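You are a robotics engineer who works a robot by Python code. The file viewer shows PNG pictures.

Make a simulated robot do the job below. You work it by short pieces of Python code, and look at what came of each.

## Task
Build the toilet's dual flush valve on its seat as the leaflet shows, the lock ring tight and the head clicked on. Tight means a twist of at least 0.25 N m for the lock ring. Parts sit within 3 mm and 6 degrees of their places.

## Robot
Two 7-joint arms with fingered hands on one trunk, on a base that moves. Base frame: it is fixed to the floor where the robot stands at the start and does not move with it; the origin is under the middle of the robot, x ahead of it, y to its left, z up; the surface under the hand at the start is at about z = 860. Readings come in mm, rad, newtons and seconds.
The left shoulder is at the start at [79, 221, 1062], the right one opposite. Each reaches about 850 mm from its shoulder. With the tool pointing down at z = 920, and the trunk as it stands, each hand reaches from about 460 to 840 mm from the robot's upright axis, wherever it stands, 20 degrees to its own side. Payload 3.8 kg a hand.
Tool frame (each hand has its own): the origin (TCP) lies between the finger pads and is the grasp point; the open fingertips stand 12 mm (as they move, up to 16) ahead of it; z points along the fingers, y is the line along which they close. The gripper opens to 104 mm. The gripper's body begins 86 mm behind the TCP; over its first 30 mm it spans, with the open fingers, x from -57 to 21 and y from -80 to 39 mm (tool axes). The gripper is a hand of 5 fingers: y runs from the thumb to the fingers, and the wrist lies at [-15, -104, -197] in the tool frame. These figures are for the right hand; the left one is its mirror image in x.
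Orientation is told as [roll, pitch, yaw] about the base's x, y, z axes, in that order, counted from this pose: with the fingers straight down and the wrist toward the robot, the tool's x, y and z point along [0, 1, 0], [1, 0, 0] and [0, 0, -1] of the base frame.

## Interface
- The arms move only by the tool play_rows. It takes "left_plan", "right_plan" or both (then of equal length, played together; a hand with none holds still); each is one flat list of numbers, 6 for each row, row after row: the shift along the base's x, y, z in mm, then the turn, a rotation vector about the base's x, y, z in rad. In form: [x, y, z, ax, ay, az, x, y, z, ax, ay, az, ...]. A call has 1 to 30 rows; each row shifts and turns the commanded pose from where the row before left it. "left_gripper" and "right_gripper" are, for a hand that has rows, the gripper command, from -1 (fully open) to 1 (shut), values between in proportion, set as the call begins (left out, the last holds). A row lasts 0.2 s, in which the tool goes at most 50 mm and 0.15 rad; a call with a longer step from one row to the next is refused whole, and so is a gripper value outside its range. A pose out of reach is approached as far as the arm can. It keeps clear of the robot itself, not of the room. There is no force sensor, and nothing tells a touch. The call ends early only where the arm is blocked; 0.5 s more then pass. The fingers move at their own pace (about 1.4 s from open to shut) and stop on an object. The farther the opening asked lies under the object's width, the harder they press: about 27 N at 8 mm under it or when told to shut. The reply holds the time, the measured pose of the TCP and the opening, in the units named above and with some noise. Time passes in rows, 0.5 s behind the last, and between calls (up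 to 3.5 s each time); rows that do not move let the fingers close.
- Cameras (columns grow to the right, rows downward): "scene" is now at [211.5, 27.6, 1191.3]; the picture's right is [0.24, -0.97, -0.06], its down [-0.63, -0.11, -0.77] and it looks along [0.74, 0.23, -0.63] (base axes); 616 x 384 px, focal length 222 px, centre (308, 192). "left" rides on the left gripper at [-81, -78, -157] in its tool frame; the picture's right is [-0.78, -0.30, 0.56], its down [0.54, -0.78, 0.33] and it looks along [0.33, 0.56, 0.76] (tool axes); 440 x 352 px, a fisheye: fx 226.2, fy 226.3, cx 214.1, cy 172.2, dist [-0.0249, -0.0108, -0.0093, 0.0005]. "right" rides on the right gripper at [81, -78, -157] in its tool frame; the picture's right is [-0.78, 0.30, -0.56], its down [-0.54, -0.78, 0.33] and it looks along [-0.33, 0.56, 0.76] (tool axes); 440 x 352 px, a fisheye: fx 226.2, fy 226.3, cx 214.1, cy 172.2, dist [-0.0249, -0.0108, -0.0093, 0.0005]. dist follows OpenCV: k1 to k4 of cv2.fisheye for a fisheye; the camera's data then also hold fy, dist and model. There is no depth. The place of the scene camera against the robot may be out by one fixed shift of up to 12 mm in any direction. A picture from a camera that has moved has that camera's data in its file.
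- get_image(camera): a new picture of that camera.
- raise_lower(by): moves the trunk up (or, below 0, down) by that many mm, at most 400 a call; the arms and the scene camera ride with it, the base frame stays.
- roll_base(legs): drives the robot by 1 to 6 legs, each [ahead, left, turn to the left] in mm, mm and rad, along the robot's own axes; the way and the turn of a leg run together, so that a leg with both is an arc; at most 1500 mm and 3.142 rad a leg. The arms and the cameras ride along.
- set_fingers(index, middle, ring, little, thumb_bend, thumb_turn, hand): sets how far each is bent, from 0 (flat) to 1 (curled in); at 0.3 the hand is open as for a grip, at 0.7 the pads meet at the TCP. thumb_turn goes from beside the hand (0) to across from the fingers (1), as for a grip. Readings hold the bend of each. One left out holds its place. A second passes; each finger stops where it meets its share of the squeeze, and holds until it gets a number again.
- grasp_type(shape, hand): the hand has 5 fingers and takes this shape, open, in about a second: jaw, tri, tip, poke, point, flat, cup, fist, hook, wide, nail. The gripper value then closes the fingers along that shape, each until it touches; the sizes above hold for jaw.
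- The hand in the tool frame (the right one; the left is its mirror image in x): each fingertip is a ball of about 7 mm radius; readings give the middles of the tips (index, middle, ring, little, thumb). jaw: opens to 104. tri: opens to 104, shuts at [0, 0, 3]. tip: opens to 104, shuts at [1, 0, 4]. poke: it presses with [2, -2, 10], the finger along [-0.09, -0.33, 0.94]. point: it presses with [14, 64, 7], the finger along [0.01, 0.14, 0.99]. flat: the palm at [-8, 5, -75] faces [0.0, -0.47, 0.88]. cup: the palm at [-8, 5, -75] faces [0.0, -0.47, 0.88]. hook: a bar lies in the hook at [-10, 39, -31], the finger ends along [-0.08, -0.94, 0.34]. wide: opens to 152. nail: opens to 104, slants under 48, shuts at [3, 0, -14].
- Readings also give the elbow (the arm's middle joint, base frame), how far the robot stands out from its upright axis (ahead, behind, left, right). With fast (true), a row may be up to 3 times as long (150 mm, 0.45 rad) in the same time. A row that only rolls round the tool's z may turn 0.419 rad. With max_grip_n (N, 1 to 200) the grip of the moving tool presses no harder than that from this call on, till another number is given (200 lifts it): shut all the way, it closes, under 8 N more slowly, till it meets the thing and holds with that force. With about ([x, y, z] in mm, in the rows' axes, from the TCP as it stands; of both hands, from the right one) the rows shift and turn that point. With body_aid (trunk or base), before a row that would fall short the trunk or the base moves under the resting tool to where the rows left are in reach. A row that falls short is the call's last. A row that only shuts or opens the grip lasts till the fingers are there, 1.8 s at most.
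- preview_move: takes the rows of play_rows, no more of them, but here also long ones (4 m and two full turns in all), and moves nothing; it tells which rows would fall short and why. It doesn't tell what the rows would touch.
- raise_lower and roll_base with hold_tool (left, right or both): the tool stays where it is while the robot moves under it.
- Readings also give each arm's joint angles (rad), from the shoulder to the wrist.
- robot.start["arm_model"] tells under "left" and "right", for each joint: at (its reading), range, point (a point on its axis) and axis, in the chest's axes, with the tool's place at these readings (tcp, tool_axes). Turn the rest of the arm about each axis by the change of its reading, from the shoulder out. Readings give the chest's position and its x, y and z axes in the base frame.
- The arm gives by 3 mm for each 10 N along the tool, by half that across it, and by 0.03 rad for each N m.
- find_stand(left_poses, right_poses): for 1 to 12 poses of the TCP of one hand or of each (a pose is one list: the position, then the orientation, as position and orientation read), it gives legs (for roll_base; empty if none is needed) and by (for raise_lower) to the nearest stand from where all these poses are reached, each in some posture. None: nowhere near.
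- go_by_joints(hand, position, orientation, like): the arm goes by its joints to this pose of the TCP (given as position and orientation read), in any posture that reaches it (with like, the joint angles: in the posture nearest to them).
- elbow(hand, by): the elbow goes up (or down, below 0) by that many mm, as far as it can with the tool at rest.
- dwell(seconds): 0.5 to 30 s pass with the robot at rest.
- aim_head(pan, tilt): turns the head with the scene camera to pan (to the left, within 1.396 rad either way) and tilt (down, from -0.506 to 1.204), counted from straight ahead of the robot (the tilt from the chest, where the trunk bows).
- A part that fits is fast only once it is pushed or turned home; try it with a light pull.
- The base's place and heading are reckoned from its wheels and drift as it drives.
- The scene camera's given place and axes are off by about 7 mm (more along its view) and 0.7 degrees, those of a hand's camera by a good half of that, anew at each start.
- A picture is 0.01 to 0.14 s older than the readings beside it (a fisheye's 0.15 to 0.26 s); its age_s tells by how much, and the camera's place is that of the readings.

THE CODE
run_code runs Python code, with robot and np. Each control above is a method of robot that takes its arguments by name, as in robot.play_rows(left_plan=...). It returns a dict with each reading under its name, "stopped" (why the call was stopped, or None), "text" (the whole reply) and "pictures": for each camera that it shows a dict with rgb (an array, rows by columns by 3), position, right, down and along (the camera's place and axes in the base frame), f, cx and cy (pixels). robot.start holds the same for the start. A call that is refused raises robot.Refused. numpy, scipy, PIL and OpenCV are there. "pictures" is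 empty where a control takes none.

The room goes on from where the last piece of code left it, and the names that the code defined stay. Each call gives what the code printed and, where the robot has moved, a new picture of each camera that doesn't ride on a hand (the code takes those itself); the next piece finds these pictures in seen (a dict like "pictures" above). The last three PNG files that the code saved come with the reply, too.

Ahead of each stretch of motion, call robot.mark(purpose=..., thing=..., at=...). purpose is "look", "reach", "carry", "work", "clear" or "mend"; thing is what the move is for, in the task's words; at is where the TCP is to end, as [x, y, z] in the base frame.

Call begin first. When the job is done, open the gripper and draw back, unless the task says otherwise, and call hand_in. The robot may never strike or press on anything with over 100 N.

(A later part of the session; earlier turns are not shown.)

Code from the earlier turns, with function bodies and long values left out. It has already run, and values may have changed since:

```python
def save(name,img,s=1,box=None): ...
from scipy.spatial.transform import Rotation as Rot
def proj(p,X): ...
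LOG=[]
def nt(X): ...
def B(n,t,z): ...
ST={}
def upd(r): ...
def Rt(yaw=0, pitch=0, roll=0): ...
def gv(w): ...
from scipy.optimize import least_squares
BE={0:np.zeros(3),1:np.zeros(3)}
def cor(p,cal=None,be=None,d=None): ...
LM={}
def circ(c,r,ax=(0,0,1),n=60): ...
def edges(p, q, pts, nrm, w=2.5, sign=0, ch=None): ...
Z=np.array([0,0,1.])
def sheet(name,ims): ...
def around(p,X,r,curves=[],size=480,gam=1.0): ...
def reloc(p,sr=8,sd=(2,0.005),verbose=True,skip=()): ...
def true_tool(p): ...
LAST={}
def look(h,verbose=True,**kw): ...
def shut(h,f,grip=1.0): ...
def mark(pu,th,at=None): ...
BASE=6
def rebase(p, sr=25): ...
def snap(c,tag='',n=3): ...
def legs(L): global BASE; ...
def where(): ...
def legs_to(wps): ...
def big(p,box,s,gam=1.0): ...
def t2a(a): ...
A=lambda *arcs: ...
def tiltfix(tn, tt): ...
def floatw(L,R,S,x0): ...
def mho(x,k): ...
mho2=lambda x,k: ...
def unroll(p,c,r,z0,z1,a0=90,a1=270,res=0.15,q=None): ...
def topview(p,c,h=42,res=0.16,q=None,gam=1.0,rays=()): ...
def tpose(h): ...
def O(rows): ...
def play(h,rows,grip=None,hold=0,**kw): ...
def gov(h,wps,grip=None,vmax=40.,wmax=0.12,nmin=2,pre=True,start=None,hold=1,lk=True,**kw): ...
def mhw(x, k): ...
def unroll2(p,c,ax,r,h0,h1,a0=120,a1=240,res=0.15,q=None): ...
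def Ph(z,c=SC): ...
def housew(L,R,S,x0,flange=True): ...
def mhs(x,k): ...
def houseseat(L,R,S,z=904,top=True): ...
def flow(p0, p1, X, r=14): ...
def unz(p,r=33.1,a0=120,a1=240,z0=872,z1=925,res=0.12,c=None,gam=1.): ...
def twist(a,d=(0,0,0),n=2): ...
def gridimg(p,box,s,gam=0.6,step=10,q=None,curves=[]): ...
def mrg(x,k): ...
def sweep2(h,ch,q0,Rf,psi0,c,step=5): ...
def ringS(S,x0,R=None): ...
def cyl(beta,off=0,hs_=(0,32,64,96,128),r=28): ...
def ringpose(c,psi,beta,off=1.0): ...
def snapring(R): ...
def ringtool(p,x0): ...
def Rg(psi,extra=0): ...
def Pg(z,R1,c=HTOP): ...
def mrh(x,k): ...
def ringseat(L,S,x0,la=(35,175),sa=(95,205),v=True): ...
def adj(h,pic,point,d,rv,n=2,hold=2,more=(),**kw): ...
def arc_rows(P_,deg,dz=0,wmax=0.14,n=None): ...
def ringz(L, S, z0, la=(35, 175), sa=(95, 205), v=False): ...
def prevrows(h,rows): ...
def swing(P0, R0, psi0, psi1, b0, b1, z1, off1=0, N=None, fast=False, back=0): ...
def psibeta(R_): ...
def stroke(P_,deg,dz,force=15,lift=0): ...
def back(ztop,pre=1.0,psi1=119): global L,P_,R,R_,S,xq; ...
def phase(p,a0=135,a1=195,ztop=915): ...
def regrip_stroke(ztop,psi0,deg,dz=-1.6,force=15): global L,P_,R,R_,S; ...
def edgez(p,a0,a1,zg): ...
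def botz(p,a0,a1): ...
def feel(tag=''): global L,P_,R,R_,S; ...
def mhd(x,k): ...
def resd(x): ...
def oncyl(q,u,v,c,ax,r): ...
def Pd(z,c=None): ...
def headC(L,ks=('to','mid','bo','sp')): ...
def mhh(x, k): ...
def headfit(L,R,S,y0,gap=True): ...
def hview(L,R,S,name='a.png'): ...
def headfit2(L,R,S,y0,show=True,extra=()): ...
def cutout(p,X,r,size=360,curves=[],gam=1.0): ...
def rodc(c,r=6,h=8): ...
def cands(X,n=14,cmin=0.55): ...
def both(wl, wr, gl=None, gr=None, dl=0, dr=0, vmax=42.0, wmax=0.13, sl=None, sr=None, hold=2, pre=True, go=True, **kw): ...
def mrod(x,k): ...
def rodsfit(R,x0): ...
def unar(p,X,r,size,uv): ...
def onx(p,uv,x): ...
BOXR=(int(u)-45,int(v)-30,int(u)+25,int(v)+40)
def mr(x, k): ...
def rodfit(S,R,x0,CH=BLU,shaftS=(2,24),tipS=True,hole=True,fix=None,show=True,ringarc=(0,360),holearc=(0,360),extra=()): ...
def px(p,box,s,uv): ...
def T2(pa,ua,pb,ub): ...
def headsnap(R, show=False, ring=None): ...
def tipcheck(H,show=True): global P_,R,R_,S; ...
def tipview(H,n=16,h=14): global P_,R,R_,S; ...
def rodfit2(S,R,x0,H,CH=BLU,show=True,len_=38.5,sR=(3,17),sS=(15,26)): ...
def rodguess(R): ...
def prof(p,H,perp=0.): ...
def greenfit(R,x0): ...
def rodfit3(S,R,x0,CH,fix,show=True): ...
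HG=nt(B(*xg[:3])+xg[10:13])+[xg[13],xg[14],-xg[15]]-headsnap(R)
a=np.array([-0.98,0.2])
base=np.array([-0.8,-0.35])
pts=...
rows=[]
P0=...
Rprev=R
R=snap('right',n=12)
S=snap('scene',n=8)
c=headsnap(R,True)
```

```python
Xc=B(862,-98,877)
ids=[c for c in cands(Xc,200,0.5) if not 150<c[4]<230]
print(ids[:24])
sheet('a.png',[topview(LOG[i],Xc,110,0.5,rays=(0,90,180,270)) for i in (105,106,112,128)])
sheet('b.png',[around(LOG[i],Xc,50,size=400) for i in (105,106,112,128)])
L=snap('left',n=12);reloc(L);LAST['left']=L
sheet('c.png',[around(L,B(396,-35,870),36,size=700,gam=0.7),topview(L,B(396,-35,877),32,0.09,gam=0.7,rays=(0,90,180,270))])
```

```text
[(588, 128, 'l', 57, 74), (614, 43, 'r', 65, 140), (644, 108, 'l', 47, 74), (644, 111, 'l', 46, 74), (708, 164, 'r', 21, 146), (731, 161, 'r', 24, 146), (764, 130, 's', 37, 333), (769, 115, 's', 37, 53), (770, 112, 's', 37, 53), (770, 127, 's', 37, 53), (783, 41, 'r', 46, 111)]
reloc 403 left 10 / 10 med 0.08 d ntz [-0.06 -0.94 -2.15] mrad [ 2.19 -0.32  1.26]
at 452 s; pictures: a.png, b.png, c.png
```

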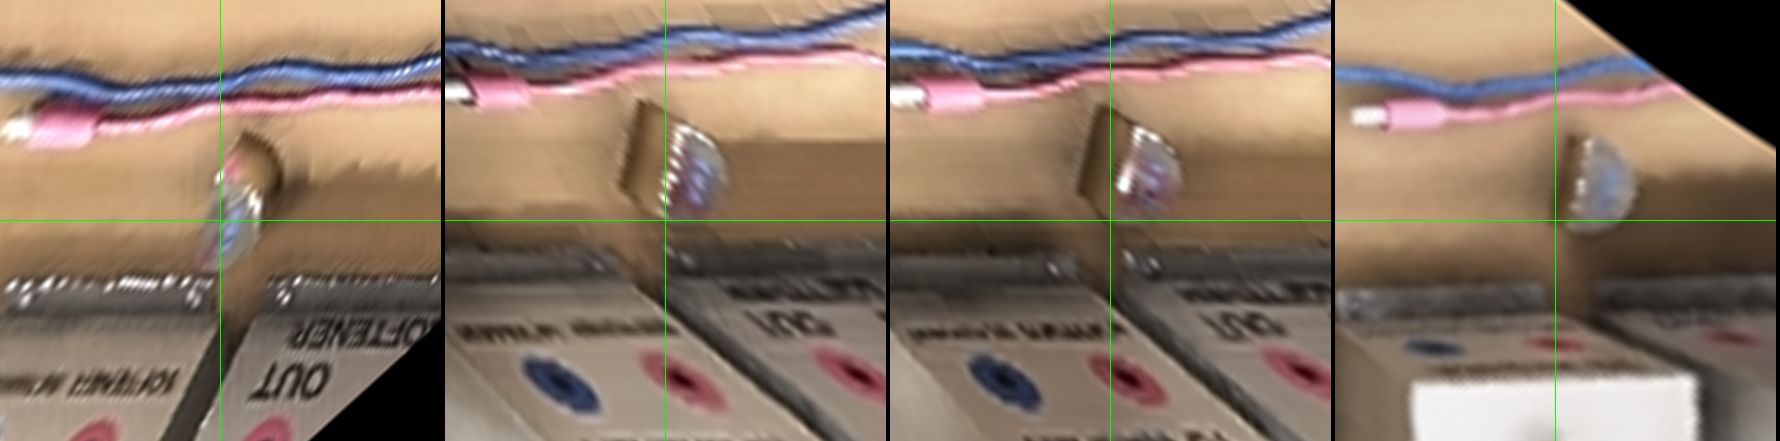

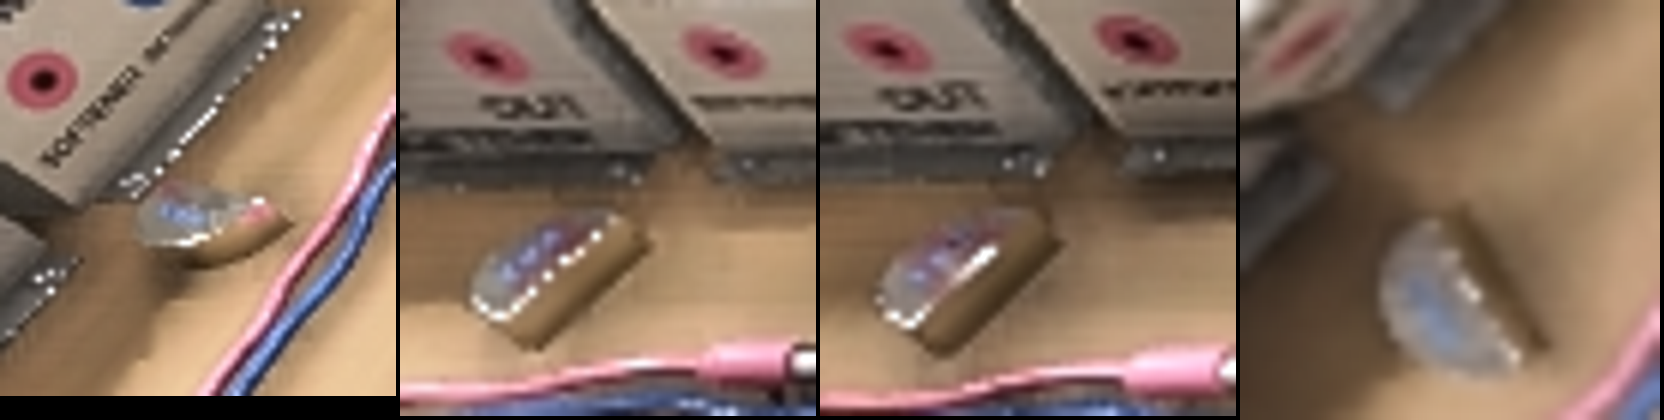

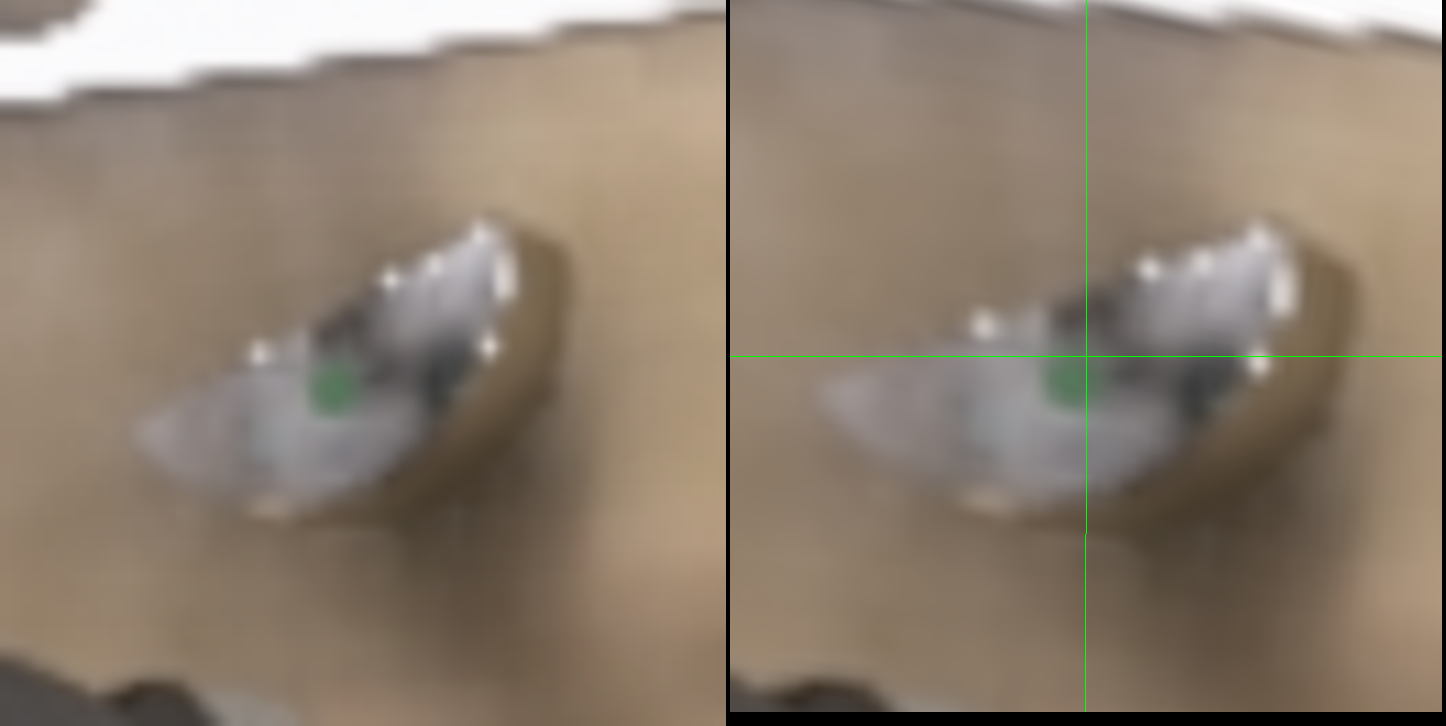

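```python
Xk=B(100,-177,450)
cc=[c for c in cands(Xk,400,0.35) if LOG[c[1]]['base']==BASE and c[2]!='s']
print(cc[:60:3])
def see(X):
    out=[]
    for p in LOG:
        if p['base']!=BASE or p['cam']=='scene': continue
        q=cor(p);u,v=proj(q,X)[0];out.append((round(np.hypot(u-214,v-172)),p['id'],p['cam'][0],int(u),int(v)))
    out.sort();return [o for o in out if 0<o[3]<440 and 0<o[4]<352]
o=see(Xk);print(o[:30])
```

```text
[(691, 403, 'l', 69, 9), (716, 250, 'r', 64, 331), (717, 289, 'r', 62, 357), (719, 283, 'r', 62, 357), (724, 262, 'r', 62, 327), (731, 241, 'r', 64, 331), (803, 235, 'r', 67, 331), (821, 387, 'r', 72, 351), (826, 382, 'r', 72, 350), (828, 383, 'r', 72, 351), (837, 347, 'r', 59, 311), (838, 327, 'r', 59, 311), (838, 338, 'r', 59, 311), (838, 350, 'r', 59, 311), (853, 372, 'r', 73, 351), (962, 174, 'l', 72, 38), (962, 183, 'l', 73, 38), (962, 194, 'l', 72, 38)]
[(168, 289, 'r', 344, 277), (168, 295, 'r', 342, 280), (169, 265, 'r', 343, 280), (169, 277, 'r', 343, 280), (170, 271, 'r', 344, 281), (170, 283, 'r', 340, 284), (170, 301, 'r', 343, 282), (181, 256, 'r', 110, 319), (183, 232, 'r', 95, 310), (185, 259, 'r', 341, 305), (185, 262, 'r', 110, 325), (186, 235, 'r', 91, 311), (186, 238, 'r', 97, 316), (186, 319, 'r', 84, 305), (187, 324, 'r', 83, 305), (187, 327, 'r', 83, 305), (187, 330, 'r', 83, 305), (187, 335, 'r', 83, 305), (187, 338, 'r', 83, 305), (187, 341, 'r', 83, 305), (187, 344, 'r', 83, 305), (187, 347, 'r', 83, 306), (187, 350, 'r', 83, 305), (187, 353, 'r', 83, 305), (190, 241, 'r', 89, 315), (193, 268, 'r', 121, 341), (193, 292, 'r', 119, 340), (194, 298, 'r', 120, 341), (194, 304, 'r', 121, 342), (194, 307, 'r', 121, 342)]
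at 452 s; pictures: none, as the robot has not moved
```

```python
sheet('a.png',[big(LOG[i],(0,180,220,352),4,0.5) for i in (232,353)])
sheet('b.png',[big(LOG[i],(220,60,440,352),3,0.5) for i in (352,403,183)])
print([nt(cor(LOG[i])['position']).round() for i in (232,353,352,403,183)])
```

```text
[array([ 373., -326., 1236.]), array([ 384., -502., 1168.]), array([ 315., -230., 1196.]), array([ 346., -137., 1095.]), array([ 327.,    2., 1368.])]
at 452 s; pictures: a.png, b.png
```

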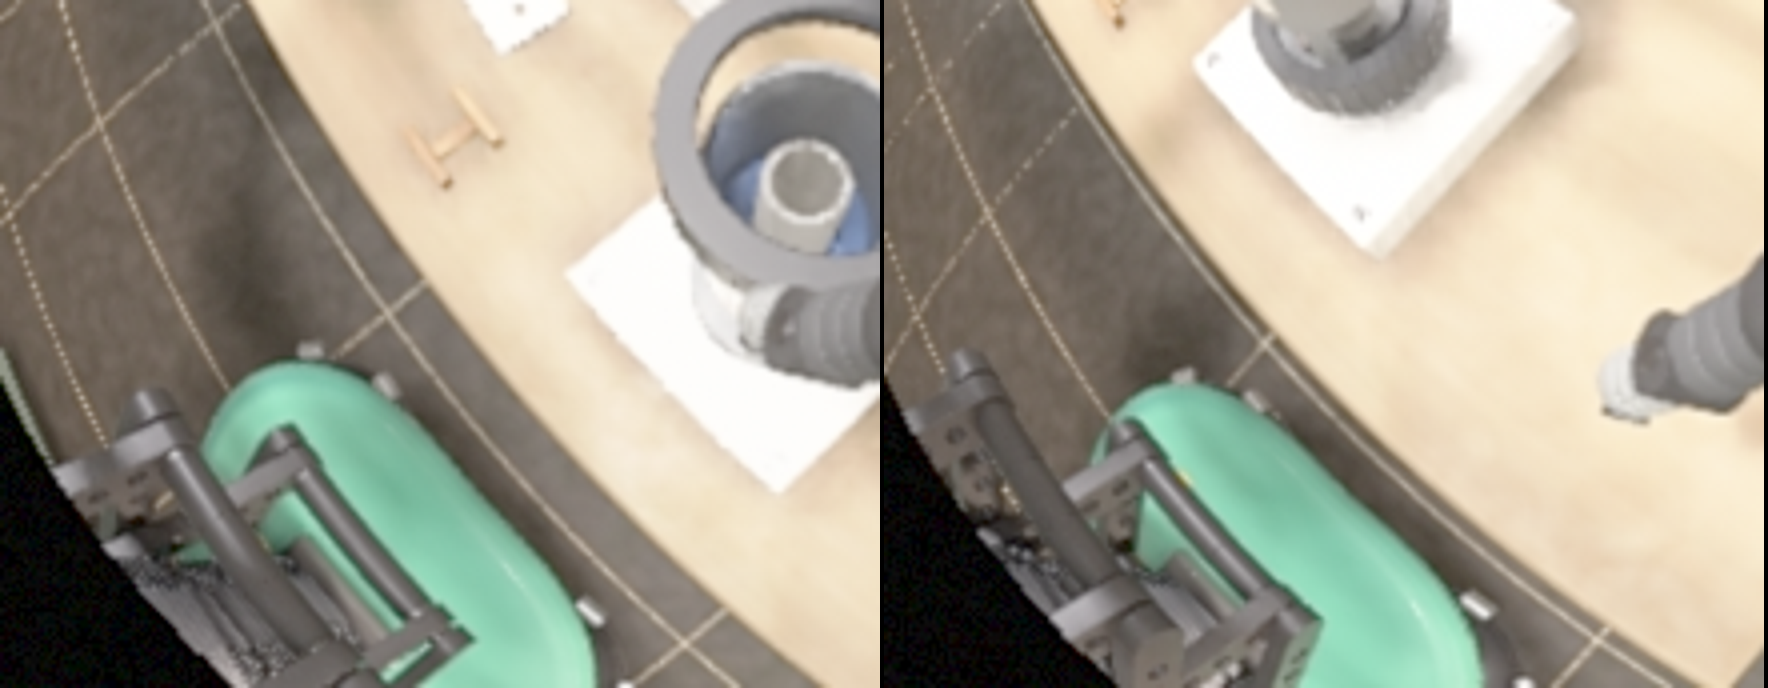

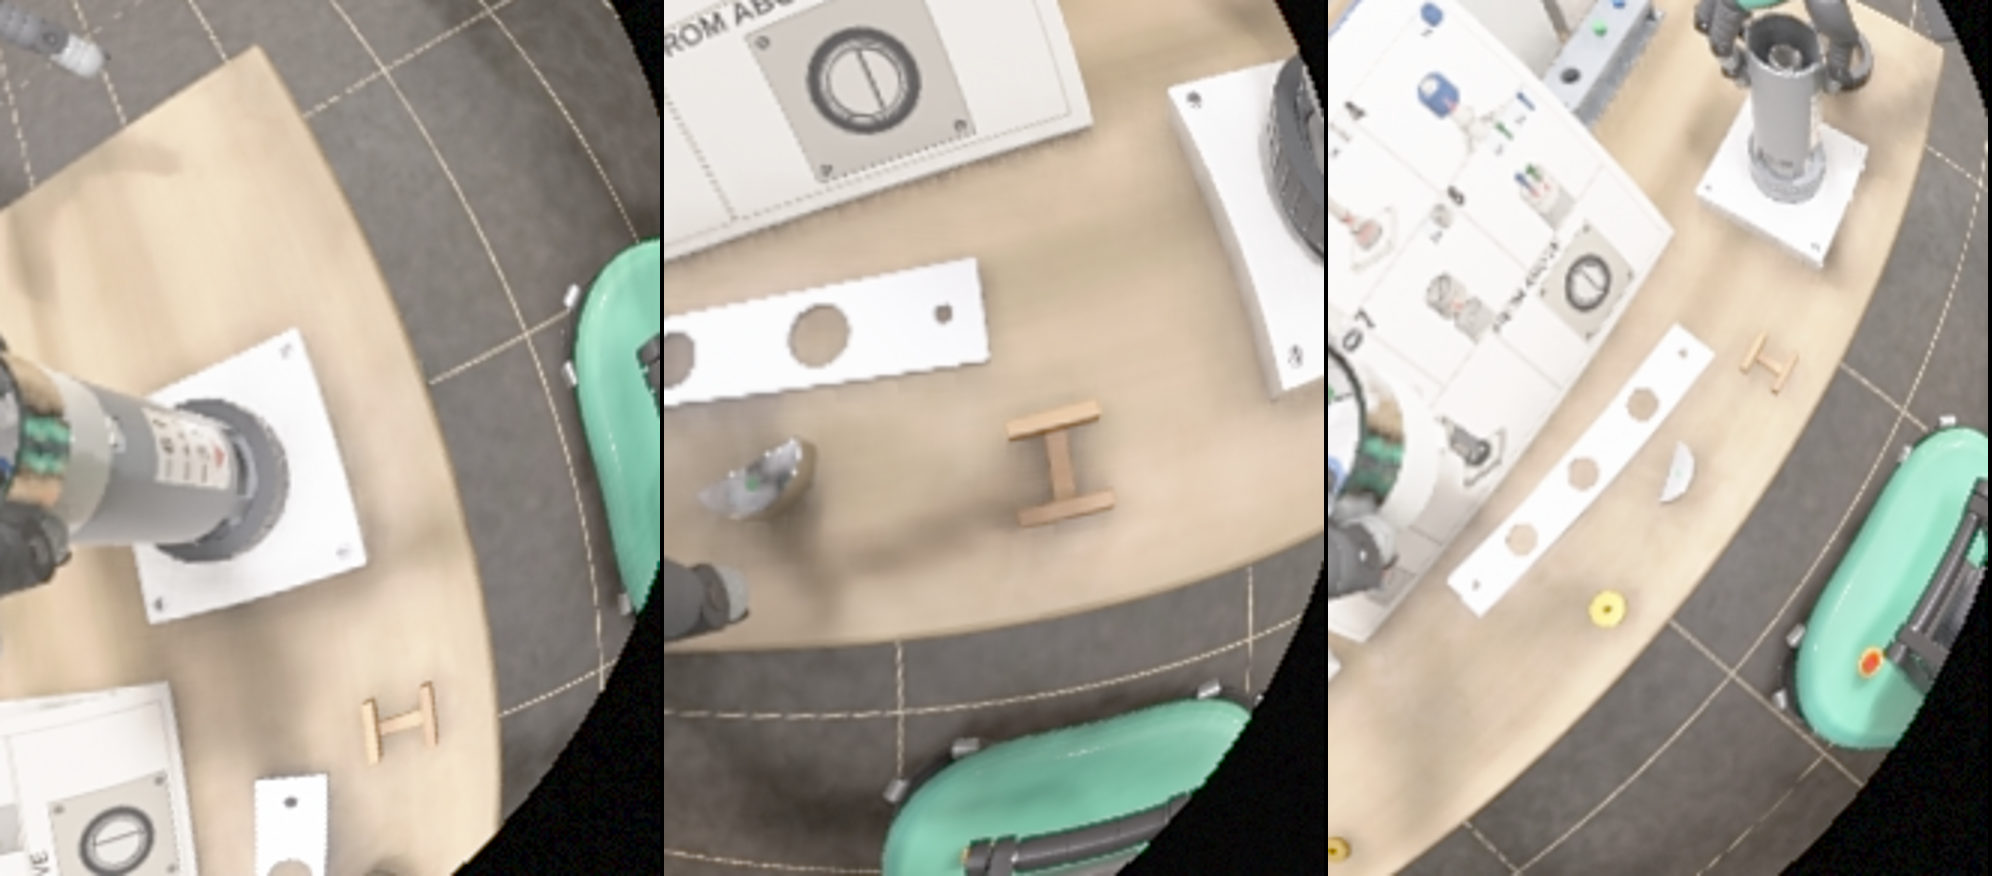

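```python
pa,pb=LOG[232],LOG[353]
def pp(uv,off=0): return (uv[0]-off)/4,180+uv[1]/4
for nm,a,b in (('sensor L1',(310,348),(1183,376)),('sensor L2',(387,385),(1257,400)),('sensor R2',(590,610),(1477,603)),('knee bar L',(283,435),(1122,430)),('upper bar L',(148,405),(965,362))):
    print(nm,nt(T2(pa,pp(a),pb,pp(b,884)))-[-84,-177,0])
pc,pd=LOG[403],LOG[183]
print('R2',nt(T2(pa,pp((590,610)),pc,(220+(1210-664)/3,60+690/3)))-[-84,-177,0])
print('L2',nt(T2(pb,pp((1257,400),884),pd,(220+(1795-1328)/3,60+635/3)))-[-84,-177,0])
print('L1',nt(T2(pb,pp((1183,376),884),pd,(220+(1780-1328)/3,60+697/3)))-[-84,-177,0])
```

```text
sensor L1 [154.34 276.84 167.85]
sensor L2 [212.79 178.75 165.16]
sensor R2 [ 217.92 -175.57  171.58]
knee bar L [156.42 113.82 461.18]
upper bar L [156.02 116.   685.06]
R2 [ 218.43 -175.45  180.86]
L2 [210.39 181.13 160.2 ]
L1 [155.88 273.68 173.11]
at 452 s; pictures: none, as the robot has not moved
```

```python
def Dpts(c,Rr,d,phi,kind,n=30,Rm=None,trim=0.08):
    # D shape: circle centre c, radius Rr; flat side's outward normal at azimuth phi (deg); flat lies at signed distance d along that normal
    u=B(np.cos(np.radians(phi)),np.sin(np.radians(phi)),0) if Rm is None else Rm[:,0];v=np.cross(Z,u) if Rm is None else Rm[:,1]
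    a0=np.arccos(d/Rr);s=np.linspace(trim,1-trim,n)
    if kind=='arc':
        a=a0+s*(2*np.pi-2*a0);D=np.outer(np.cos(a),u)+np.outer(np.sin(a),v);return c+Rr*D,D,-np.outer(np.sin(a),u)+np.outer(np.cos(a),v)
    h=Rr*np.sin(a0);return c+d*u+np.outer((2*s-1)*h,v),np.tile(u,(n,1)),np.tile(v,(n,1))
def fitc(specs,x0,curve,prior=None,iters=4,w=2.0,gmin=4,verbose=True):
    # specs: (picture,key,opts); curve(x,key)->(points,outward,tangent); opts: sel=(s0,s1) part of the curve
    x=np.array(x0,float);Q=[o.get('q') or cor(p) for p,k,o in specs]
    for it in range(iters):
        data=[]
        for q,(p,k,o) in zip(Q,specs):
            Pn,D,T=curve(x,k);s=np.linspace(0,1,len(Pn));sel=o.get('sel',(0,1));sel=[sel] if np.ndim(sel)==1 else sel
            m=np.any([(s>=a)&(s<=b) for a,b in sel],0)
            a=proj(q,Pn);tg=proj(q,Pn+0.1*T)-a;n=np.c_[tg[:,1],-tg[:,0]];n/=np.linalg.norm(n,axis=1,keepdims=True);n*=np.sign(np.sum(n*(proj(q,Pn+0.1*D)-a),1))[:,None]
            e,g=edges(p,q,Pn,n,o.get('w',w) if it==0 else min(o.get('w',w),1.5),o.get('sign',0),o.get('ch'));ok=m&(g>gmin);data.append((q,k,o,ok,e[ok],n[ok]))
        def res(x,split=False):
            out=[o.get('wt',1)*np.sum((proj(q,curve(x,k)[0][ok])-e)*n,1) if ok.any() else np.zeros(0) for q,k,o,ok,e,n in data]
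            if split: return out
            if prior is not None: out.append(0.5*np.array(prior(x)))
            return np.concatenate(out)
        x=least_squares(res,x,loss='soft_l1',f_scale=0.25).x
    if verbose: print(' fit',x,' '.join(f"{p['cam'][0]}:{d[1]}({len(r)},{np.median(r) if len(r) else 0:+.2f},{np.median(np.abs(r)) if len(r) else 0:.2f})" for (p,_,_),d,r in zip(specs,data,res(x,True))))
    return x
def btab(x,k):
    # x: n,t of circle centre, phi, R, d, ztop, zbot, then picture offsets
    o=x[7+2*k[2]:9+2*k[2]] if len(k)>2 and k[2] is not None else np.zeros(2)
    return Dpts(B(x[0]+o[0],x[1]+o[1],x[5] if k[0]=='t' else x[6]),x[3],x[4],x[2],k[1])
def Dall(x,j=None): return [np.vstack([btab(x,(z,kk,j))[0] for kk in ('arc','flat')]) for z in 'tb']
BR=(-1,0,1)
x0=np.r_[406.3,-30.9,19,24.2,-7,877,860,np.zeros(6)]
sp=[(L,('t','arc',None),dict(sign=-1,ch=BR)),(L,('t','flat',None),dict(sign=-1,ch=BR)),(L,('b','arc',None),dict(sel=(0.5,1),sign=1)),
    (LOG[14],('t','arc',0),dict(sign=-1,ch=BR)),(LOG[14],('t','flat',0),dict(sign=-1,ch=BR)),(LOG[14],('b','arc',0),dict(sel=(0.1,0.9),sign=1)),
    (LOG[60],('t','arc',1),dict(sign=-1,ch=BR)),(LOG[60],('t','flat',1),dict(sign=-1,ch=BR)),(LOG[60],('b','flat',1),dict(sign=1)),
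    (LOG[354],('t','arc',2),dict(sign=-1,ch=BR)),(LOG[354],('t','flat',2),dict(sign=-1,ch=BR)),(LOG[354],('b','arc',2),dict(sel=(0.15,0.85),sign=1))]
xb=fitc(sp,x0,btab,prior=lambda x:np.r_[(x[6]-860)*1,x[7:]*0.7],w=3)
sheet('a.png',[around(p,B(396,-35,870),34,Dall(xb,j),size=420,gam=0.8) for p,j in ((L,None),(LOG[14],0),(LOG[60],1),(LOG[354],2))])
print('height',xb[5]-xb[6],'width',xb[3]+xb[4],'chord',2*np.sqrt(xb[3]**2-xb[4]**2))
```

```text
code275:5: RuntimeWarning: invalid value encountered in arccos
  a0=np.arccos(d/Rr);s=np.linspace(trim,1-trim,n)
 fit [406.59 -29.96  18.75  23.94  -6.38 878.09 859.54  -0.2   -0.22   1.75  -0.35  -0.24  -0.17] l:('t', 'arc', None)(30,+0.11,0.12) l:('t', 'flat', None)(30,+0.08,0.14) l:('b', 'arc', None)(12,+0.06,0.32) r:('t', 'arc', 0)(30,-0.13,0.13) r:('t', 'flat', 0)(30,+0.00,0.01) r:('b', 'arc', 0)(24,+0.01,0.12) l:('t', 'arc', 1)(30,+0.12,0.12) l:('t', 'flat', 1)(30,+0.26,0.26) l:('b', 'flat', 1)(26,-0.12,0.13) s:('t', 'arc', 2)(30,-0.13,0.13) s:('t', 'flat', 2)(30,-0.12,0.12) s:('b', 'arc', 2)(19,+0.00,0.13)
height 18.550454158286698 width 17.56132829066316 chord 46.15015040480888
at 452 s; pictures: a.png
```

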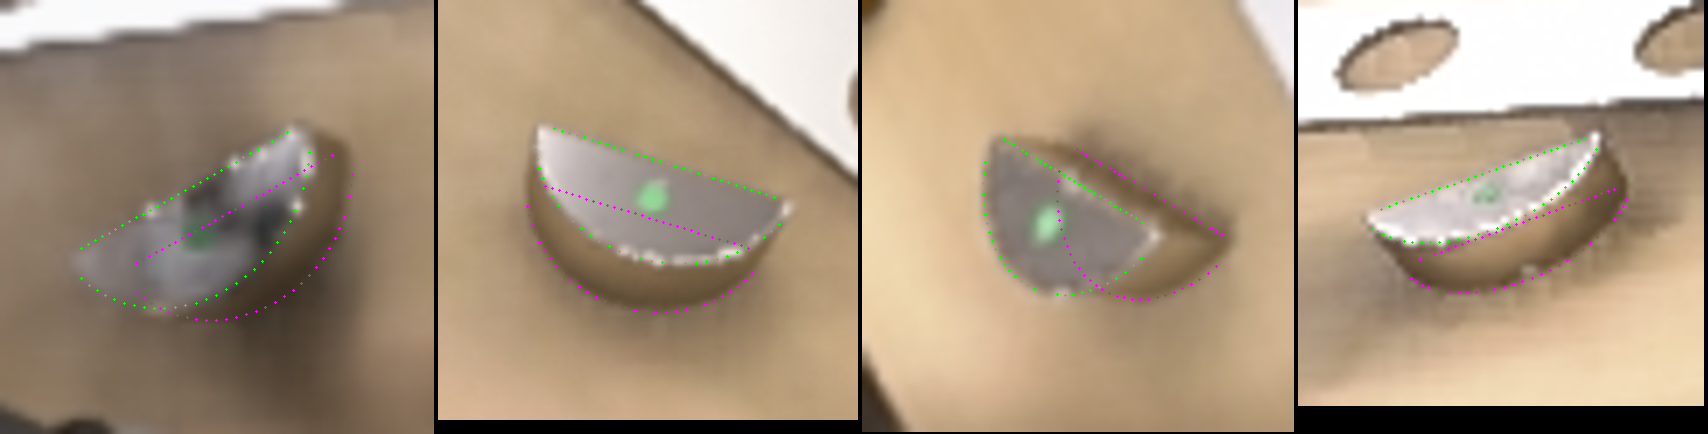

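```python
u=B(np.cos(np.radians(xb[2])),np.sin(np.radians(xb[2])),0)
tgt=B(xb[0],xb[1],880.0)+u*(-15.2+0.7)
RG=Rt(xb[2])
mark('reach','small button (green dot)',tgt)
upd(robot.grasp_type(shape='tri',hand='left'))
r=both([(tgt+B(0,0,25),RG),(tgt,RG)],[(B(400,-400,1125),Rt(15)),(B(330,-440,1110),Rt(0))],gl=gv(38),vmax=22,hold=4,max_grip_n=20)
L=look('left');Pl,Rl=true_tool(L);print(nt(Pl-tgt),ST['left_fingertips'],ST['left_opening'],ST['left_joint angles'],ST['stands out'])
T=np.array(ST['left_fingertips']);q=cor(L)
sheet('a.png',[around(L,Pl,48,[circ(Pl+Rl@t,7,Pl+Rl@t-q['position']) for t in T[[0,1,4]]]+Dall(xb),size=860,gam=0.7)])
```

```text
rows 14
reloc 404 left 6 / 6 med 0.1 d ntz [ 0.49 -0.31 -0.65] mrad [-1.21  0.89 -0.04]
  true left [391.69 -34.41 879.65] rpy [-0.12  0.02 18.74]
[-1.17  0.22 -0.35] [[-9.4, 26.2, 4.5], [8.9, 25.6, 4.0], [25.3, -6.9, -54.1], [36.7, -8.4, -61.7], [-0.6, -26.9, 3.1]] 37.9 [1.71, 0.902, -1.354, 2.297, 0.942, -1.759, 1.59] [538.0, 381.0, 493.0, 566.0]
at 457 s; pictures: scene, a.png
```

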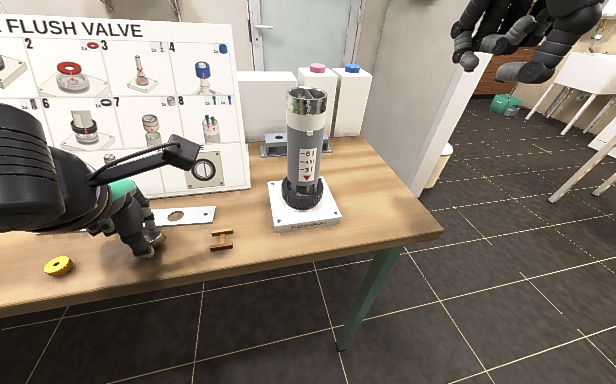

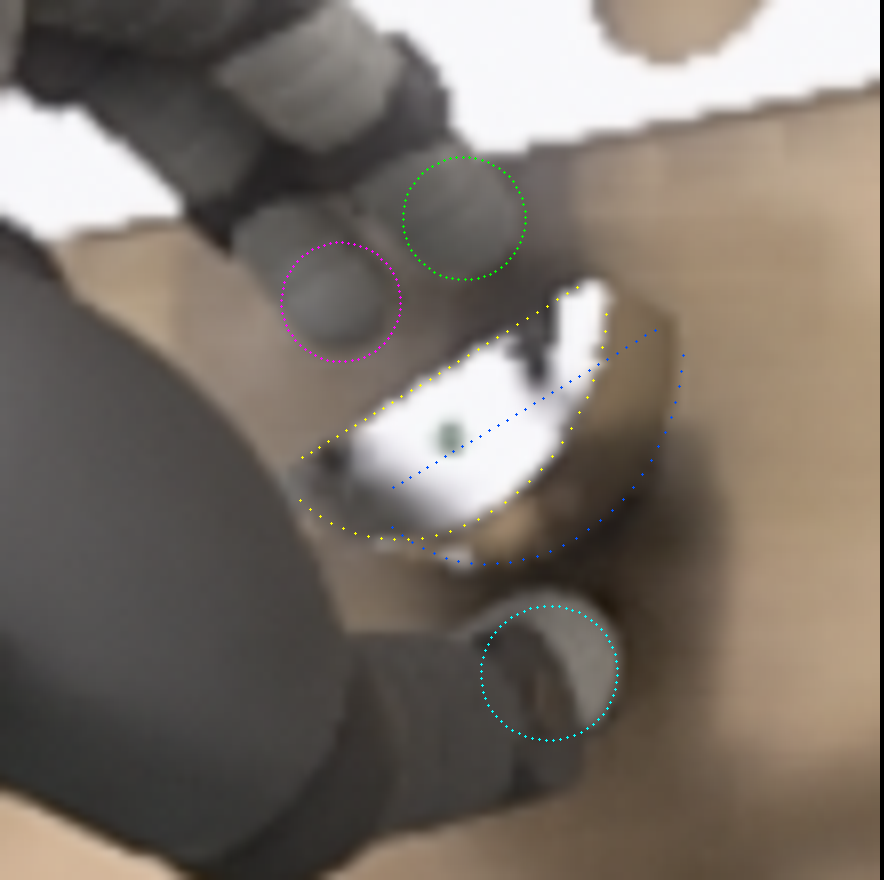

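```python
play('left',[np.r_[u*0.5+B(0,0,-1.5),0,0,0]]*2,hold=1)
shut('left',10)
L0=look('left')
LM['btn']['gone']=True
mark('carry','small button (green dot)',B(441,-302,1090))
play('left',[np.r_[0,0,z,0,0,0] for z in (5,10,12)],hold=2)
L=look('left');Pl,Rl=true_tool(L);print(ST['left_fingertips'],ST['left_opening'])
u_,v_=proj(cor(L),Pl)[0];BOXL=(int(u_)-38,int(v_)-38,int(u_)+44,int(v_)+44)
sheet('a.png',[big(L0,BOXL,9,0.7),big(L,BOXL,9,0.7)])
```

```text
open 13.2 [[-8.3, 12.8, 3.7], [9.0, 12.0, 3.8], [25.1, -7.1, -56.2], [36.6, -7.6, -61.9], [-0.3, -15.7, 2.6]] [0.65, 0.66, 0.96, 0.96, 0.64, 1.0]
reloc 405 left 6 / 6 med 0.08 d ntz [ 0.36  0.77 -1.27] mrad [-0.66  0.43 -1.58]
  true left [392.13 -34.16 877.09] rpy [-0.13 -0.03 18.76]
reloc 406 left 9 / 9 med 0.08 d ntz [-0.43 -1.13 -1.4 ] mrad [1.13 3.3  0.35]
  true left [391.8  -35.36 904.63] rpy [ 0.06  0.19 18.86]
[[-7.8, 13.5, 3.6], [9.0, 12.0, 3.8], [26.0, -6.1, -65.5], [36.9, -7.9, -69.3], [-0.6, -14.6, 3.2]] 13.4
at 461 s; pictures: scene, a.png
```

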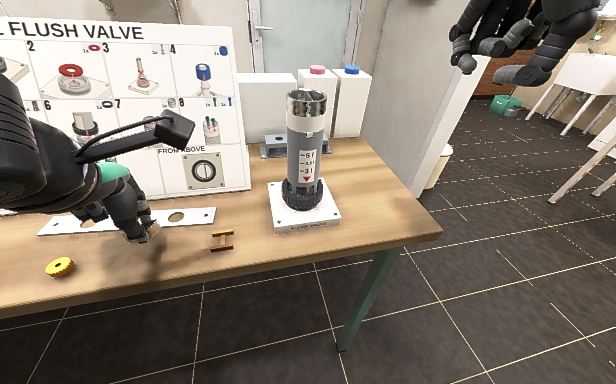

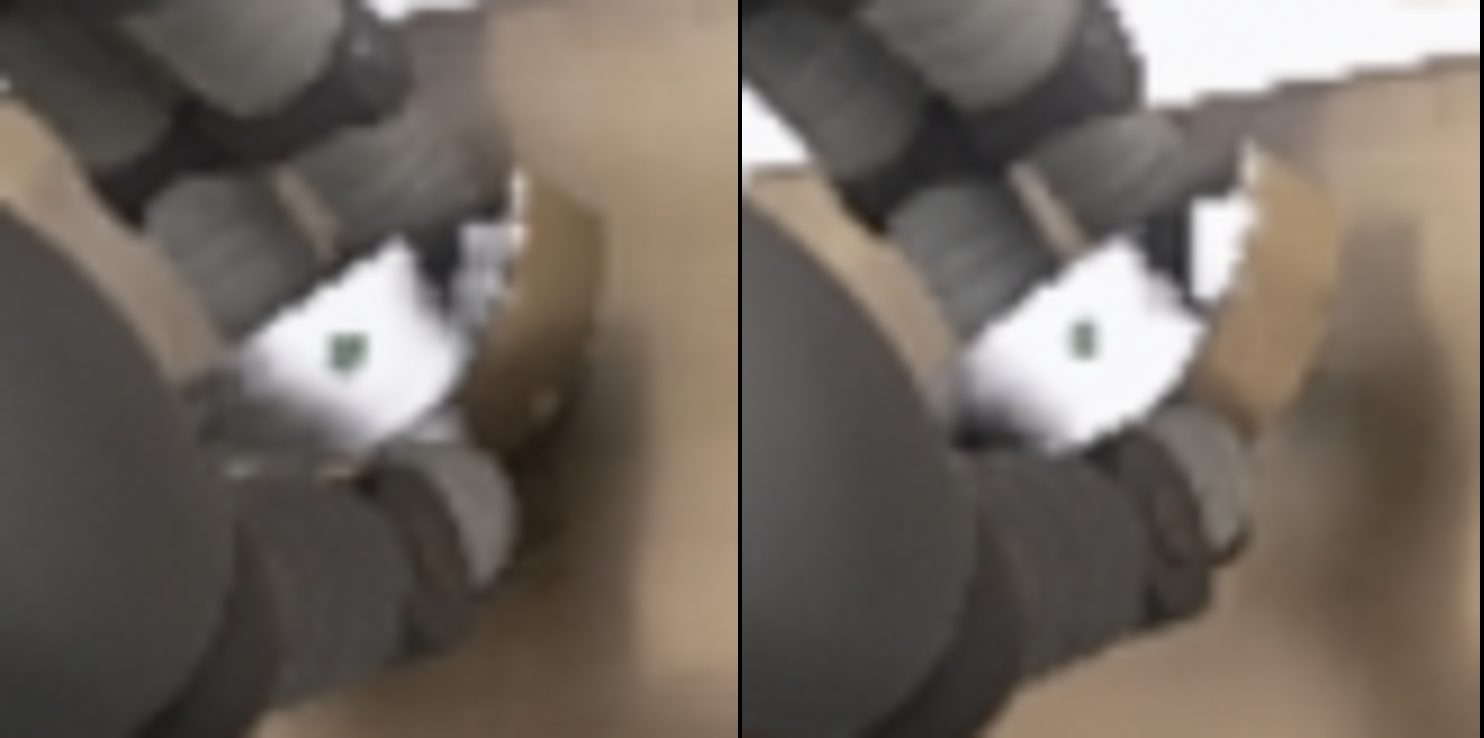

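```python
L=snap('left',n=16);reloc(L,verbose=False);LAST['left']=L;S=snap('scene',n=8);reloc(S,verbose=False);Pl,Rl=true_tool(L)
GEO={'g':(23.95,-6.4,18.2)}
def bframe(x):
    # button frame in the tool: columns u (flat's normal), v, up ; origin = centre of the top's circle
    M=Rot.from_rotvec(np.radians([x[4],x[5],0])).as_matrix()@Rot.from_euler('z',np.radians(x[3])).as_matrix()@np.array([[0,1,0],[1,0,0],[0,0,-1.]])
    return np.array(x[:3]),M
def btool(x,k,g='g'):
    c,M=bframe(x);Rr,d,h=GEO[g]
    if k[1] in('e0','e1'):
        sg=1 if k[1]=='e0' else -1;e=c+d*M[:,0]+sg*np.sqrt(Rr*Rr-d*d)*M[:,1];s=np.linspace(2,h-2,10)
        return e-np.outer(s,M[:,2]),np.tile(sg*M[:,1]+M[:,0],(10,1)),np.tile(M[:,2],(10,1))
    return Dpts(c-(0 if k[0]=='t' else h)*M[:,2],Rr,d,0,k[1],Rm=M)
def bcurves(x,Pl,Rl,g='g'): return [Pl+np.vstack([btool(x,(z,kk),g)[0] for kk in ('arc','flat')])@Rl.T for z in 'tb']
cB=Rl.T@(B(xb[0],xb[1],878.1)-true_tool(L0)[0]);print(cB)
xt=np.r_[cB,0,0,0]
sheet('a.png',[around(L,Pl,40,bcurves(xt,Pl,Rl),size=800,gam=0.6),around(S,Pl,40,bcurves(xt,Pl,Rl),size=800,gam=0.7)])
```

```text
[-0.7  15.05 -1.06]
at 461 s; pictures: a.png
```

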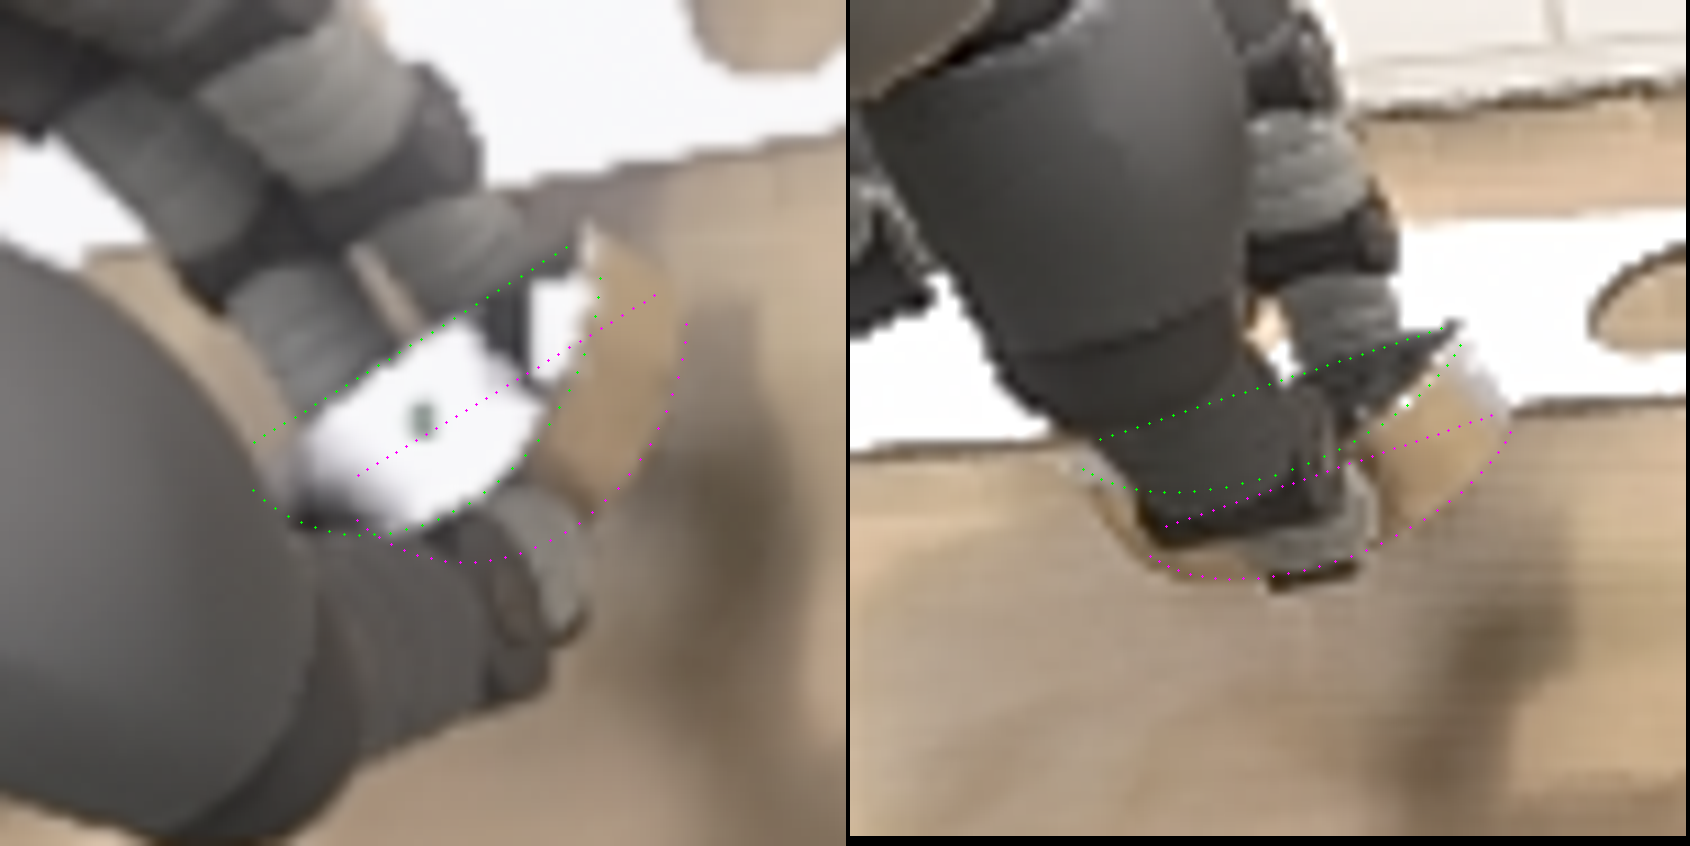

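```python
p=gov('left',[(B(398,-25,1010),Rt(12)),(B(425,10,1135),Rt(0))],vmax=40,hold=0)
sheet('a.png',[big(L,BOXL,6,0.7),big(p,BOXL,6,0.7)])
LG=legs_to([(100,-820,45),(600,-850,90)]);print(np.array(LG))
print(ST['stands out'],ST['left_opening'])
```

```text
left open 12.9 q [2.145, 0.855, -1.086, 1.806, 1.422, -1.831, 0.862] t 463.2
reloc 409 left 19 / 19 med 0.07 d ntz [ 0.62 -3.14 -3.67] mrad [ 1.61  1.32 12.18]
  true left [ 424.37   10.46 1132.51] rpy [-0.23  0.07  0.24]
  err ntz [-0.63  0.46 -2.49] deg [-0.23  0.07  0.24]
[[ -84.55 -680.45    0.77]
 [ 167.91 -485.81    0.79]]
[565.0, 381.0, 501.0, 566.0] 12.9
at 463 s; pictures: scene, a.png
```

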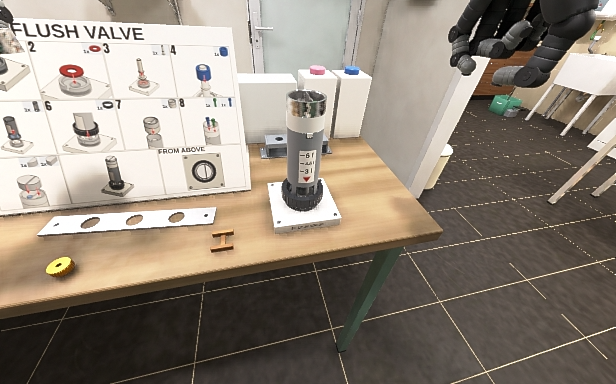

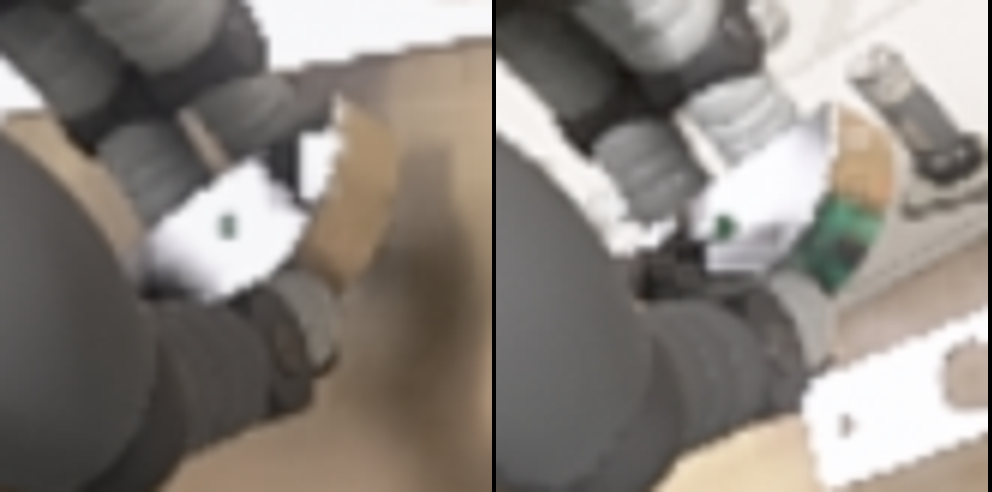

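```python
legs(LG);print(ST['stopped'],ST.get('cut short'),ST['left_opening'])
L=snap('left',n=6);S=snap('scene',n=6);R=snap('right',n=4)
save('a.png',np.hstack([L['rgb'],R['rgb']]),2)
print(nt(true_tool(L)[0]))
```

```text
base [ 595.43 -855.96] 90.59
None leg 1 13.4
[ 408.53 -341.98 1136.83]
at 470 s; pictures: scene, a.png
```

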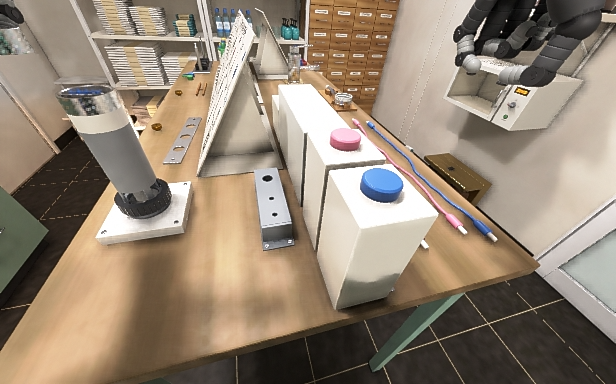

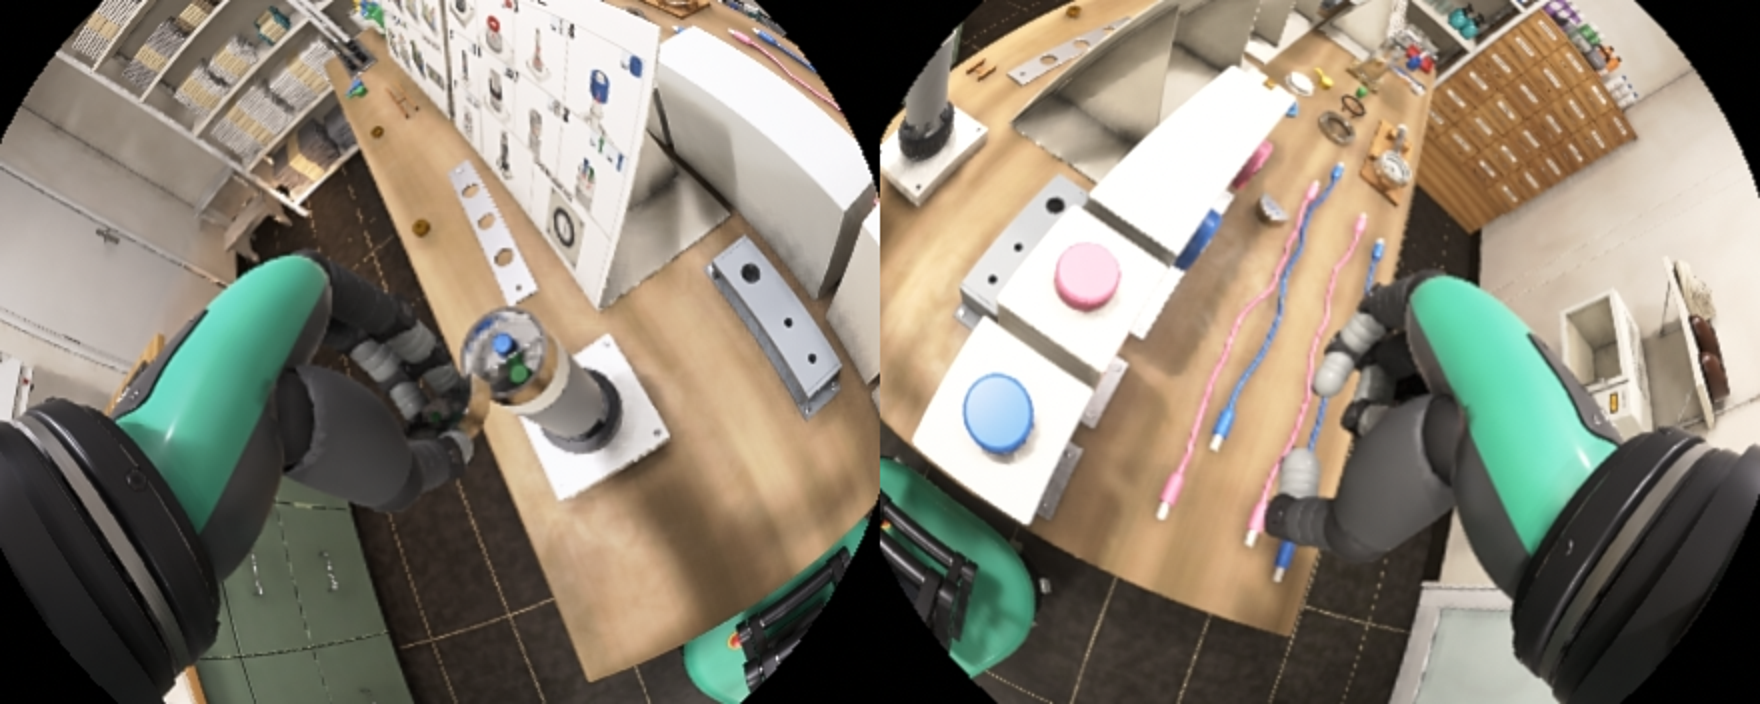

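```python
upd(robot.aim_head(pan=0.25,tilt=0.42))
L=snap('left',n=10);S=snap('scene',n=6);R=snap('right',n=6)
print({k:nt(LM[k]['X']) for k in ('FL','FR','NR','NL','h0','h1','h2','h3','h4','nut')})
HB_=B(651.4,-274.5,899.2)
obs=[(L,HB_,(750/2,272/2)),(L,B(651.3,-335.1,899.2),(788/2,322/2)),(L,B(651.2,-375.8,899.2),(812/2,358/2)),(R,HB_,((1056-880)/2,205/2)),(R,B(651.3,-335.1,899.2),((1018-880)/2,247/2)),(R,LM['bluec']['X'],((998-880)/2,412/2)),(R,LM['pink']['X'],((1088-880)/2,273/2)),(L,LM['nut']['X'],(421/2,227/2))]
s=least_squares(lambda be:np.concatenate([proj(cor(p,be=be),X)[0]-(np.array(uv)-0.25) for p,X,uv in obs]),BE[BASE],x_scale=[1,1,.002],loss='soft_l1')
print(BE[BASE],s.x,s.fun.round(1));BE[BASE]=s.x
rebase(L,5);where()
reloc(L);reloc(S);LAST['left']=L
print(nt(true_tool(L)[0]))
H0=B(440.7,-287.5,1071.5)
hc=[circ(H0,27.8,Z),circ(H0-19.9*Z,27.8,Z),circ(H0-42.2*Z,27.8,Z)]
sheet('a.png',[around(L,H0,45,hc,size=760),around(S,H0,45,hc,size=760)])
```

```text
{'FL': array([ 492.99, -237.04,  879.9 ]), 'FR': array([ 491.56, -338.55,  879.83]), 'NR': array([ 389.12, -337.9 ,  880.22]), 'NL': array([ 389.68, -235.91,  880.27]), 'h0': array([467.14, 124.81, 864.67]), 'h1': array([462.09,  74.1 , 864.74]), 'h2': array([455.9 ,   6.4 , 864.47]), 'h3': array([449.1 , -61.21, 864.55]), 'h4': array([ 444.5 , -110.96,  864.1 ]), 'nut': array([373.58,  69.71, 874.56])}
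[-9.79 13.66  0.03] [-16.82  19.69   0.01] [ 1.3  0.3  1.3  0.1  1.4  0.1 -0.1  1.2  0.2  1.7 -0.5 -4.7  0.5 -3.8 -0.6 -0.2]
base 17 [-9.03 21.95] 10.627761983498832 19 0.09736669002099774
base [ 591.14 -850.11] 89.42
reloc 413 left 18 / 19 med 0.15 d ntz [ 0.32 -0.74 -0.38] mrad [1.58 0.03 1.12]
reloc 414 scene 5 / 5 med 0.16 d ntz [-5.26 -2.67 -0.5 ] mrad [ 1.61  6.94 -2.13]
[ 417.02 -333.73 1134.94]
at 472 s; pictures: scene, a.png
```

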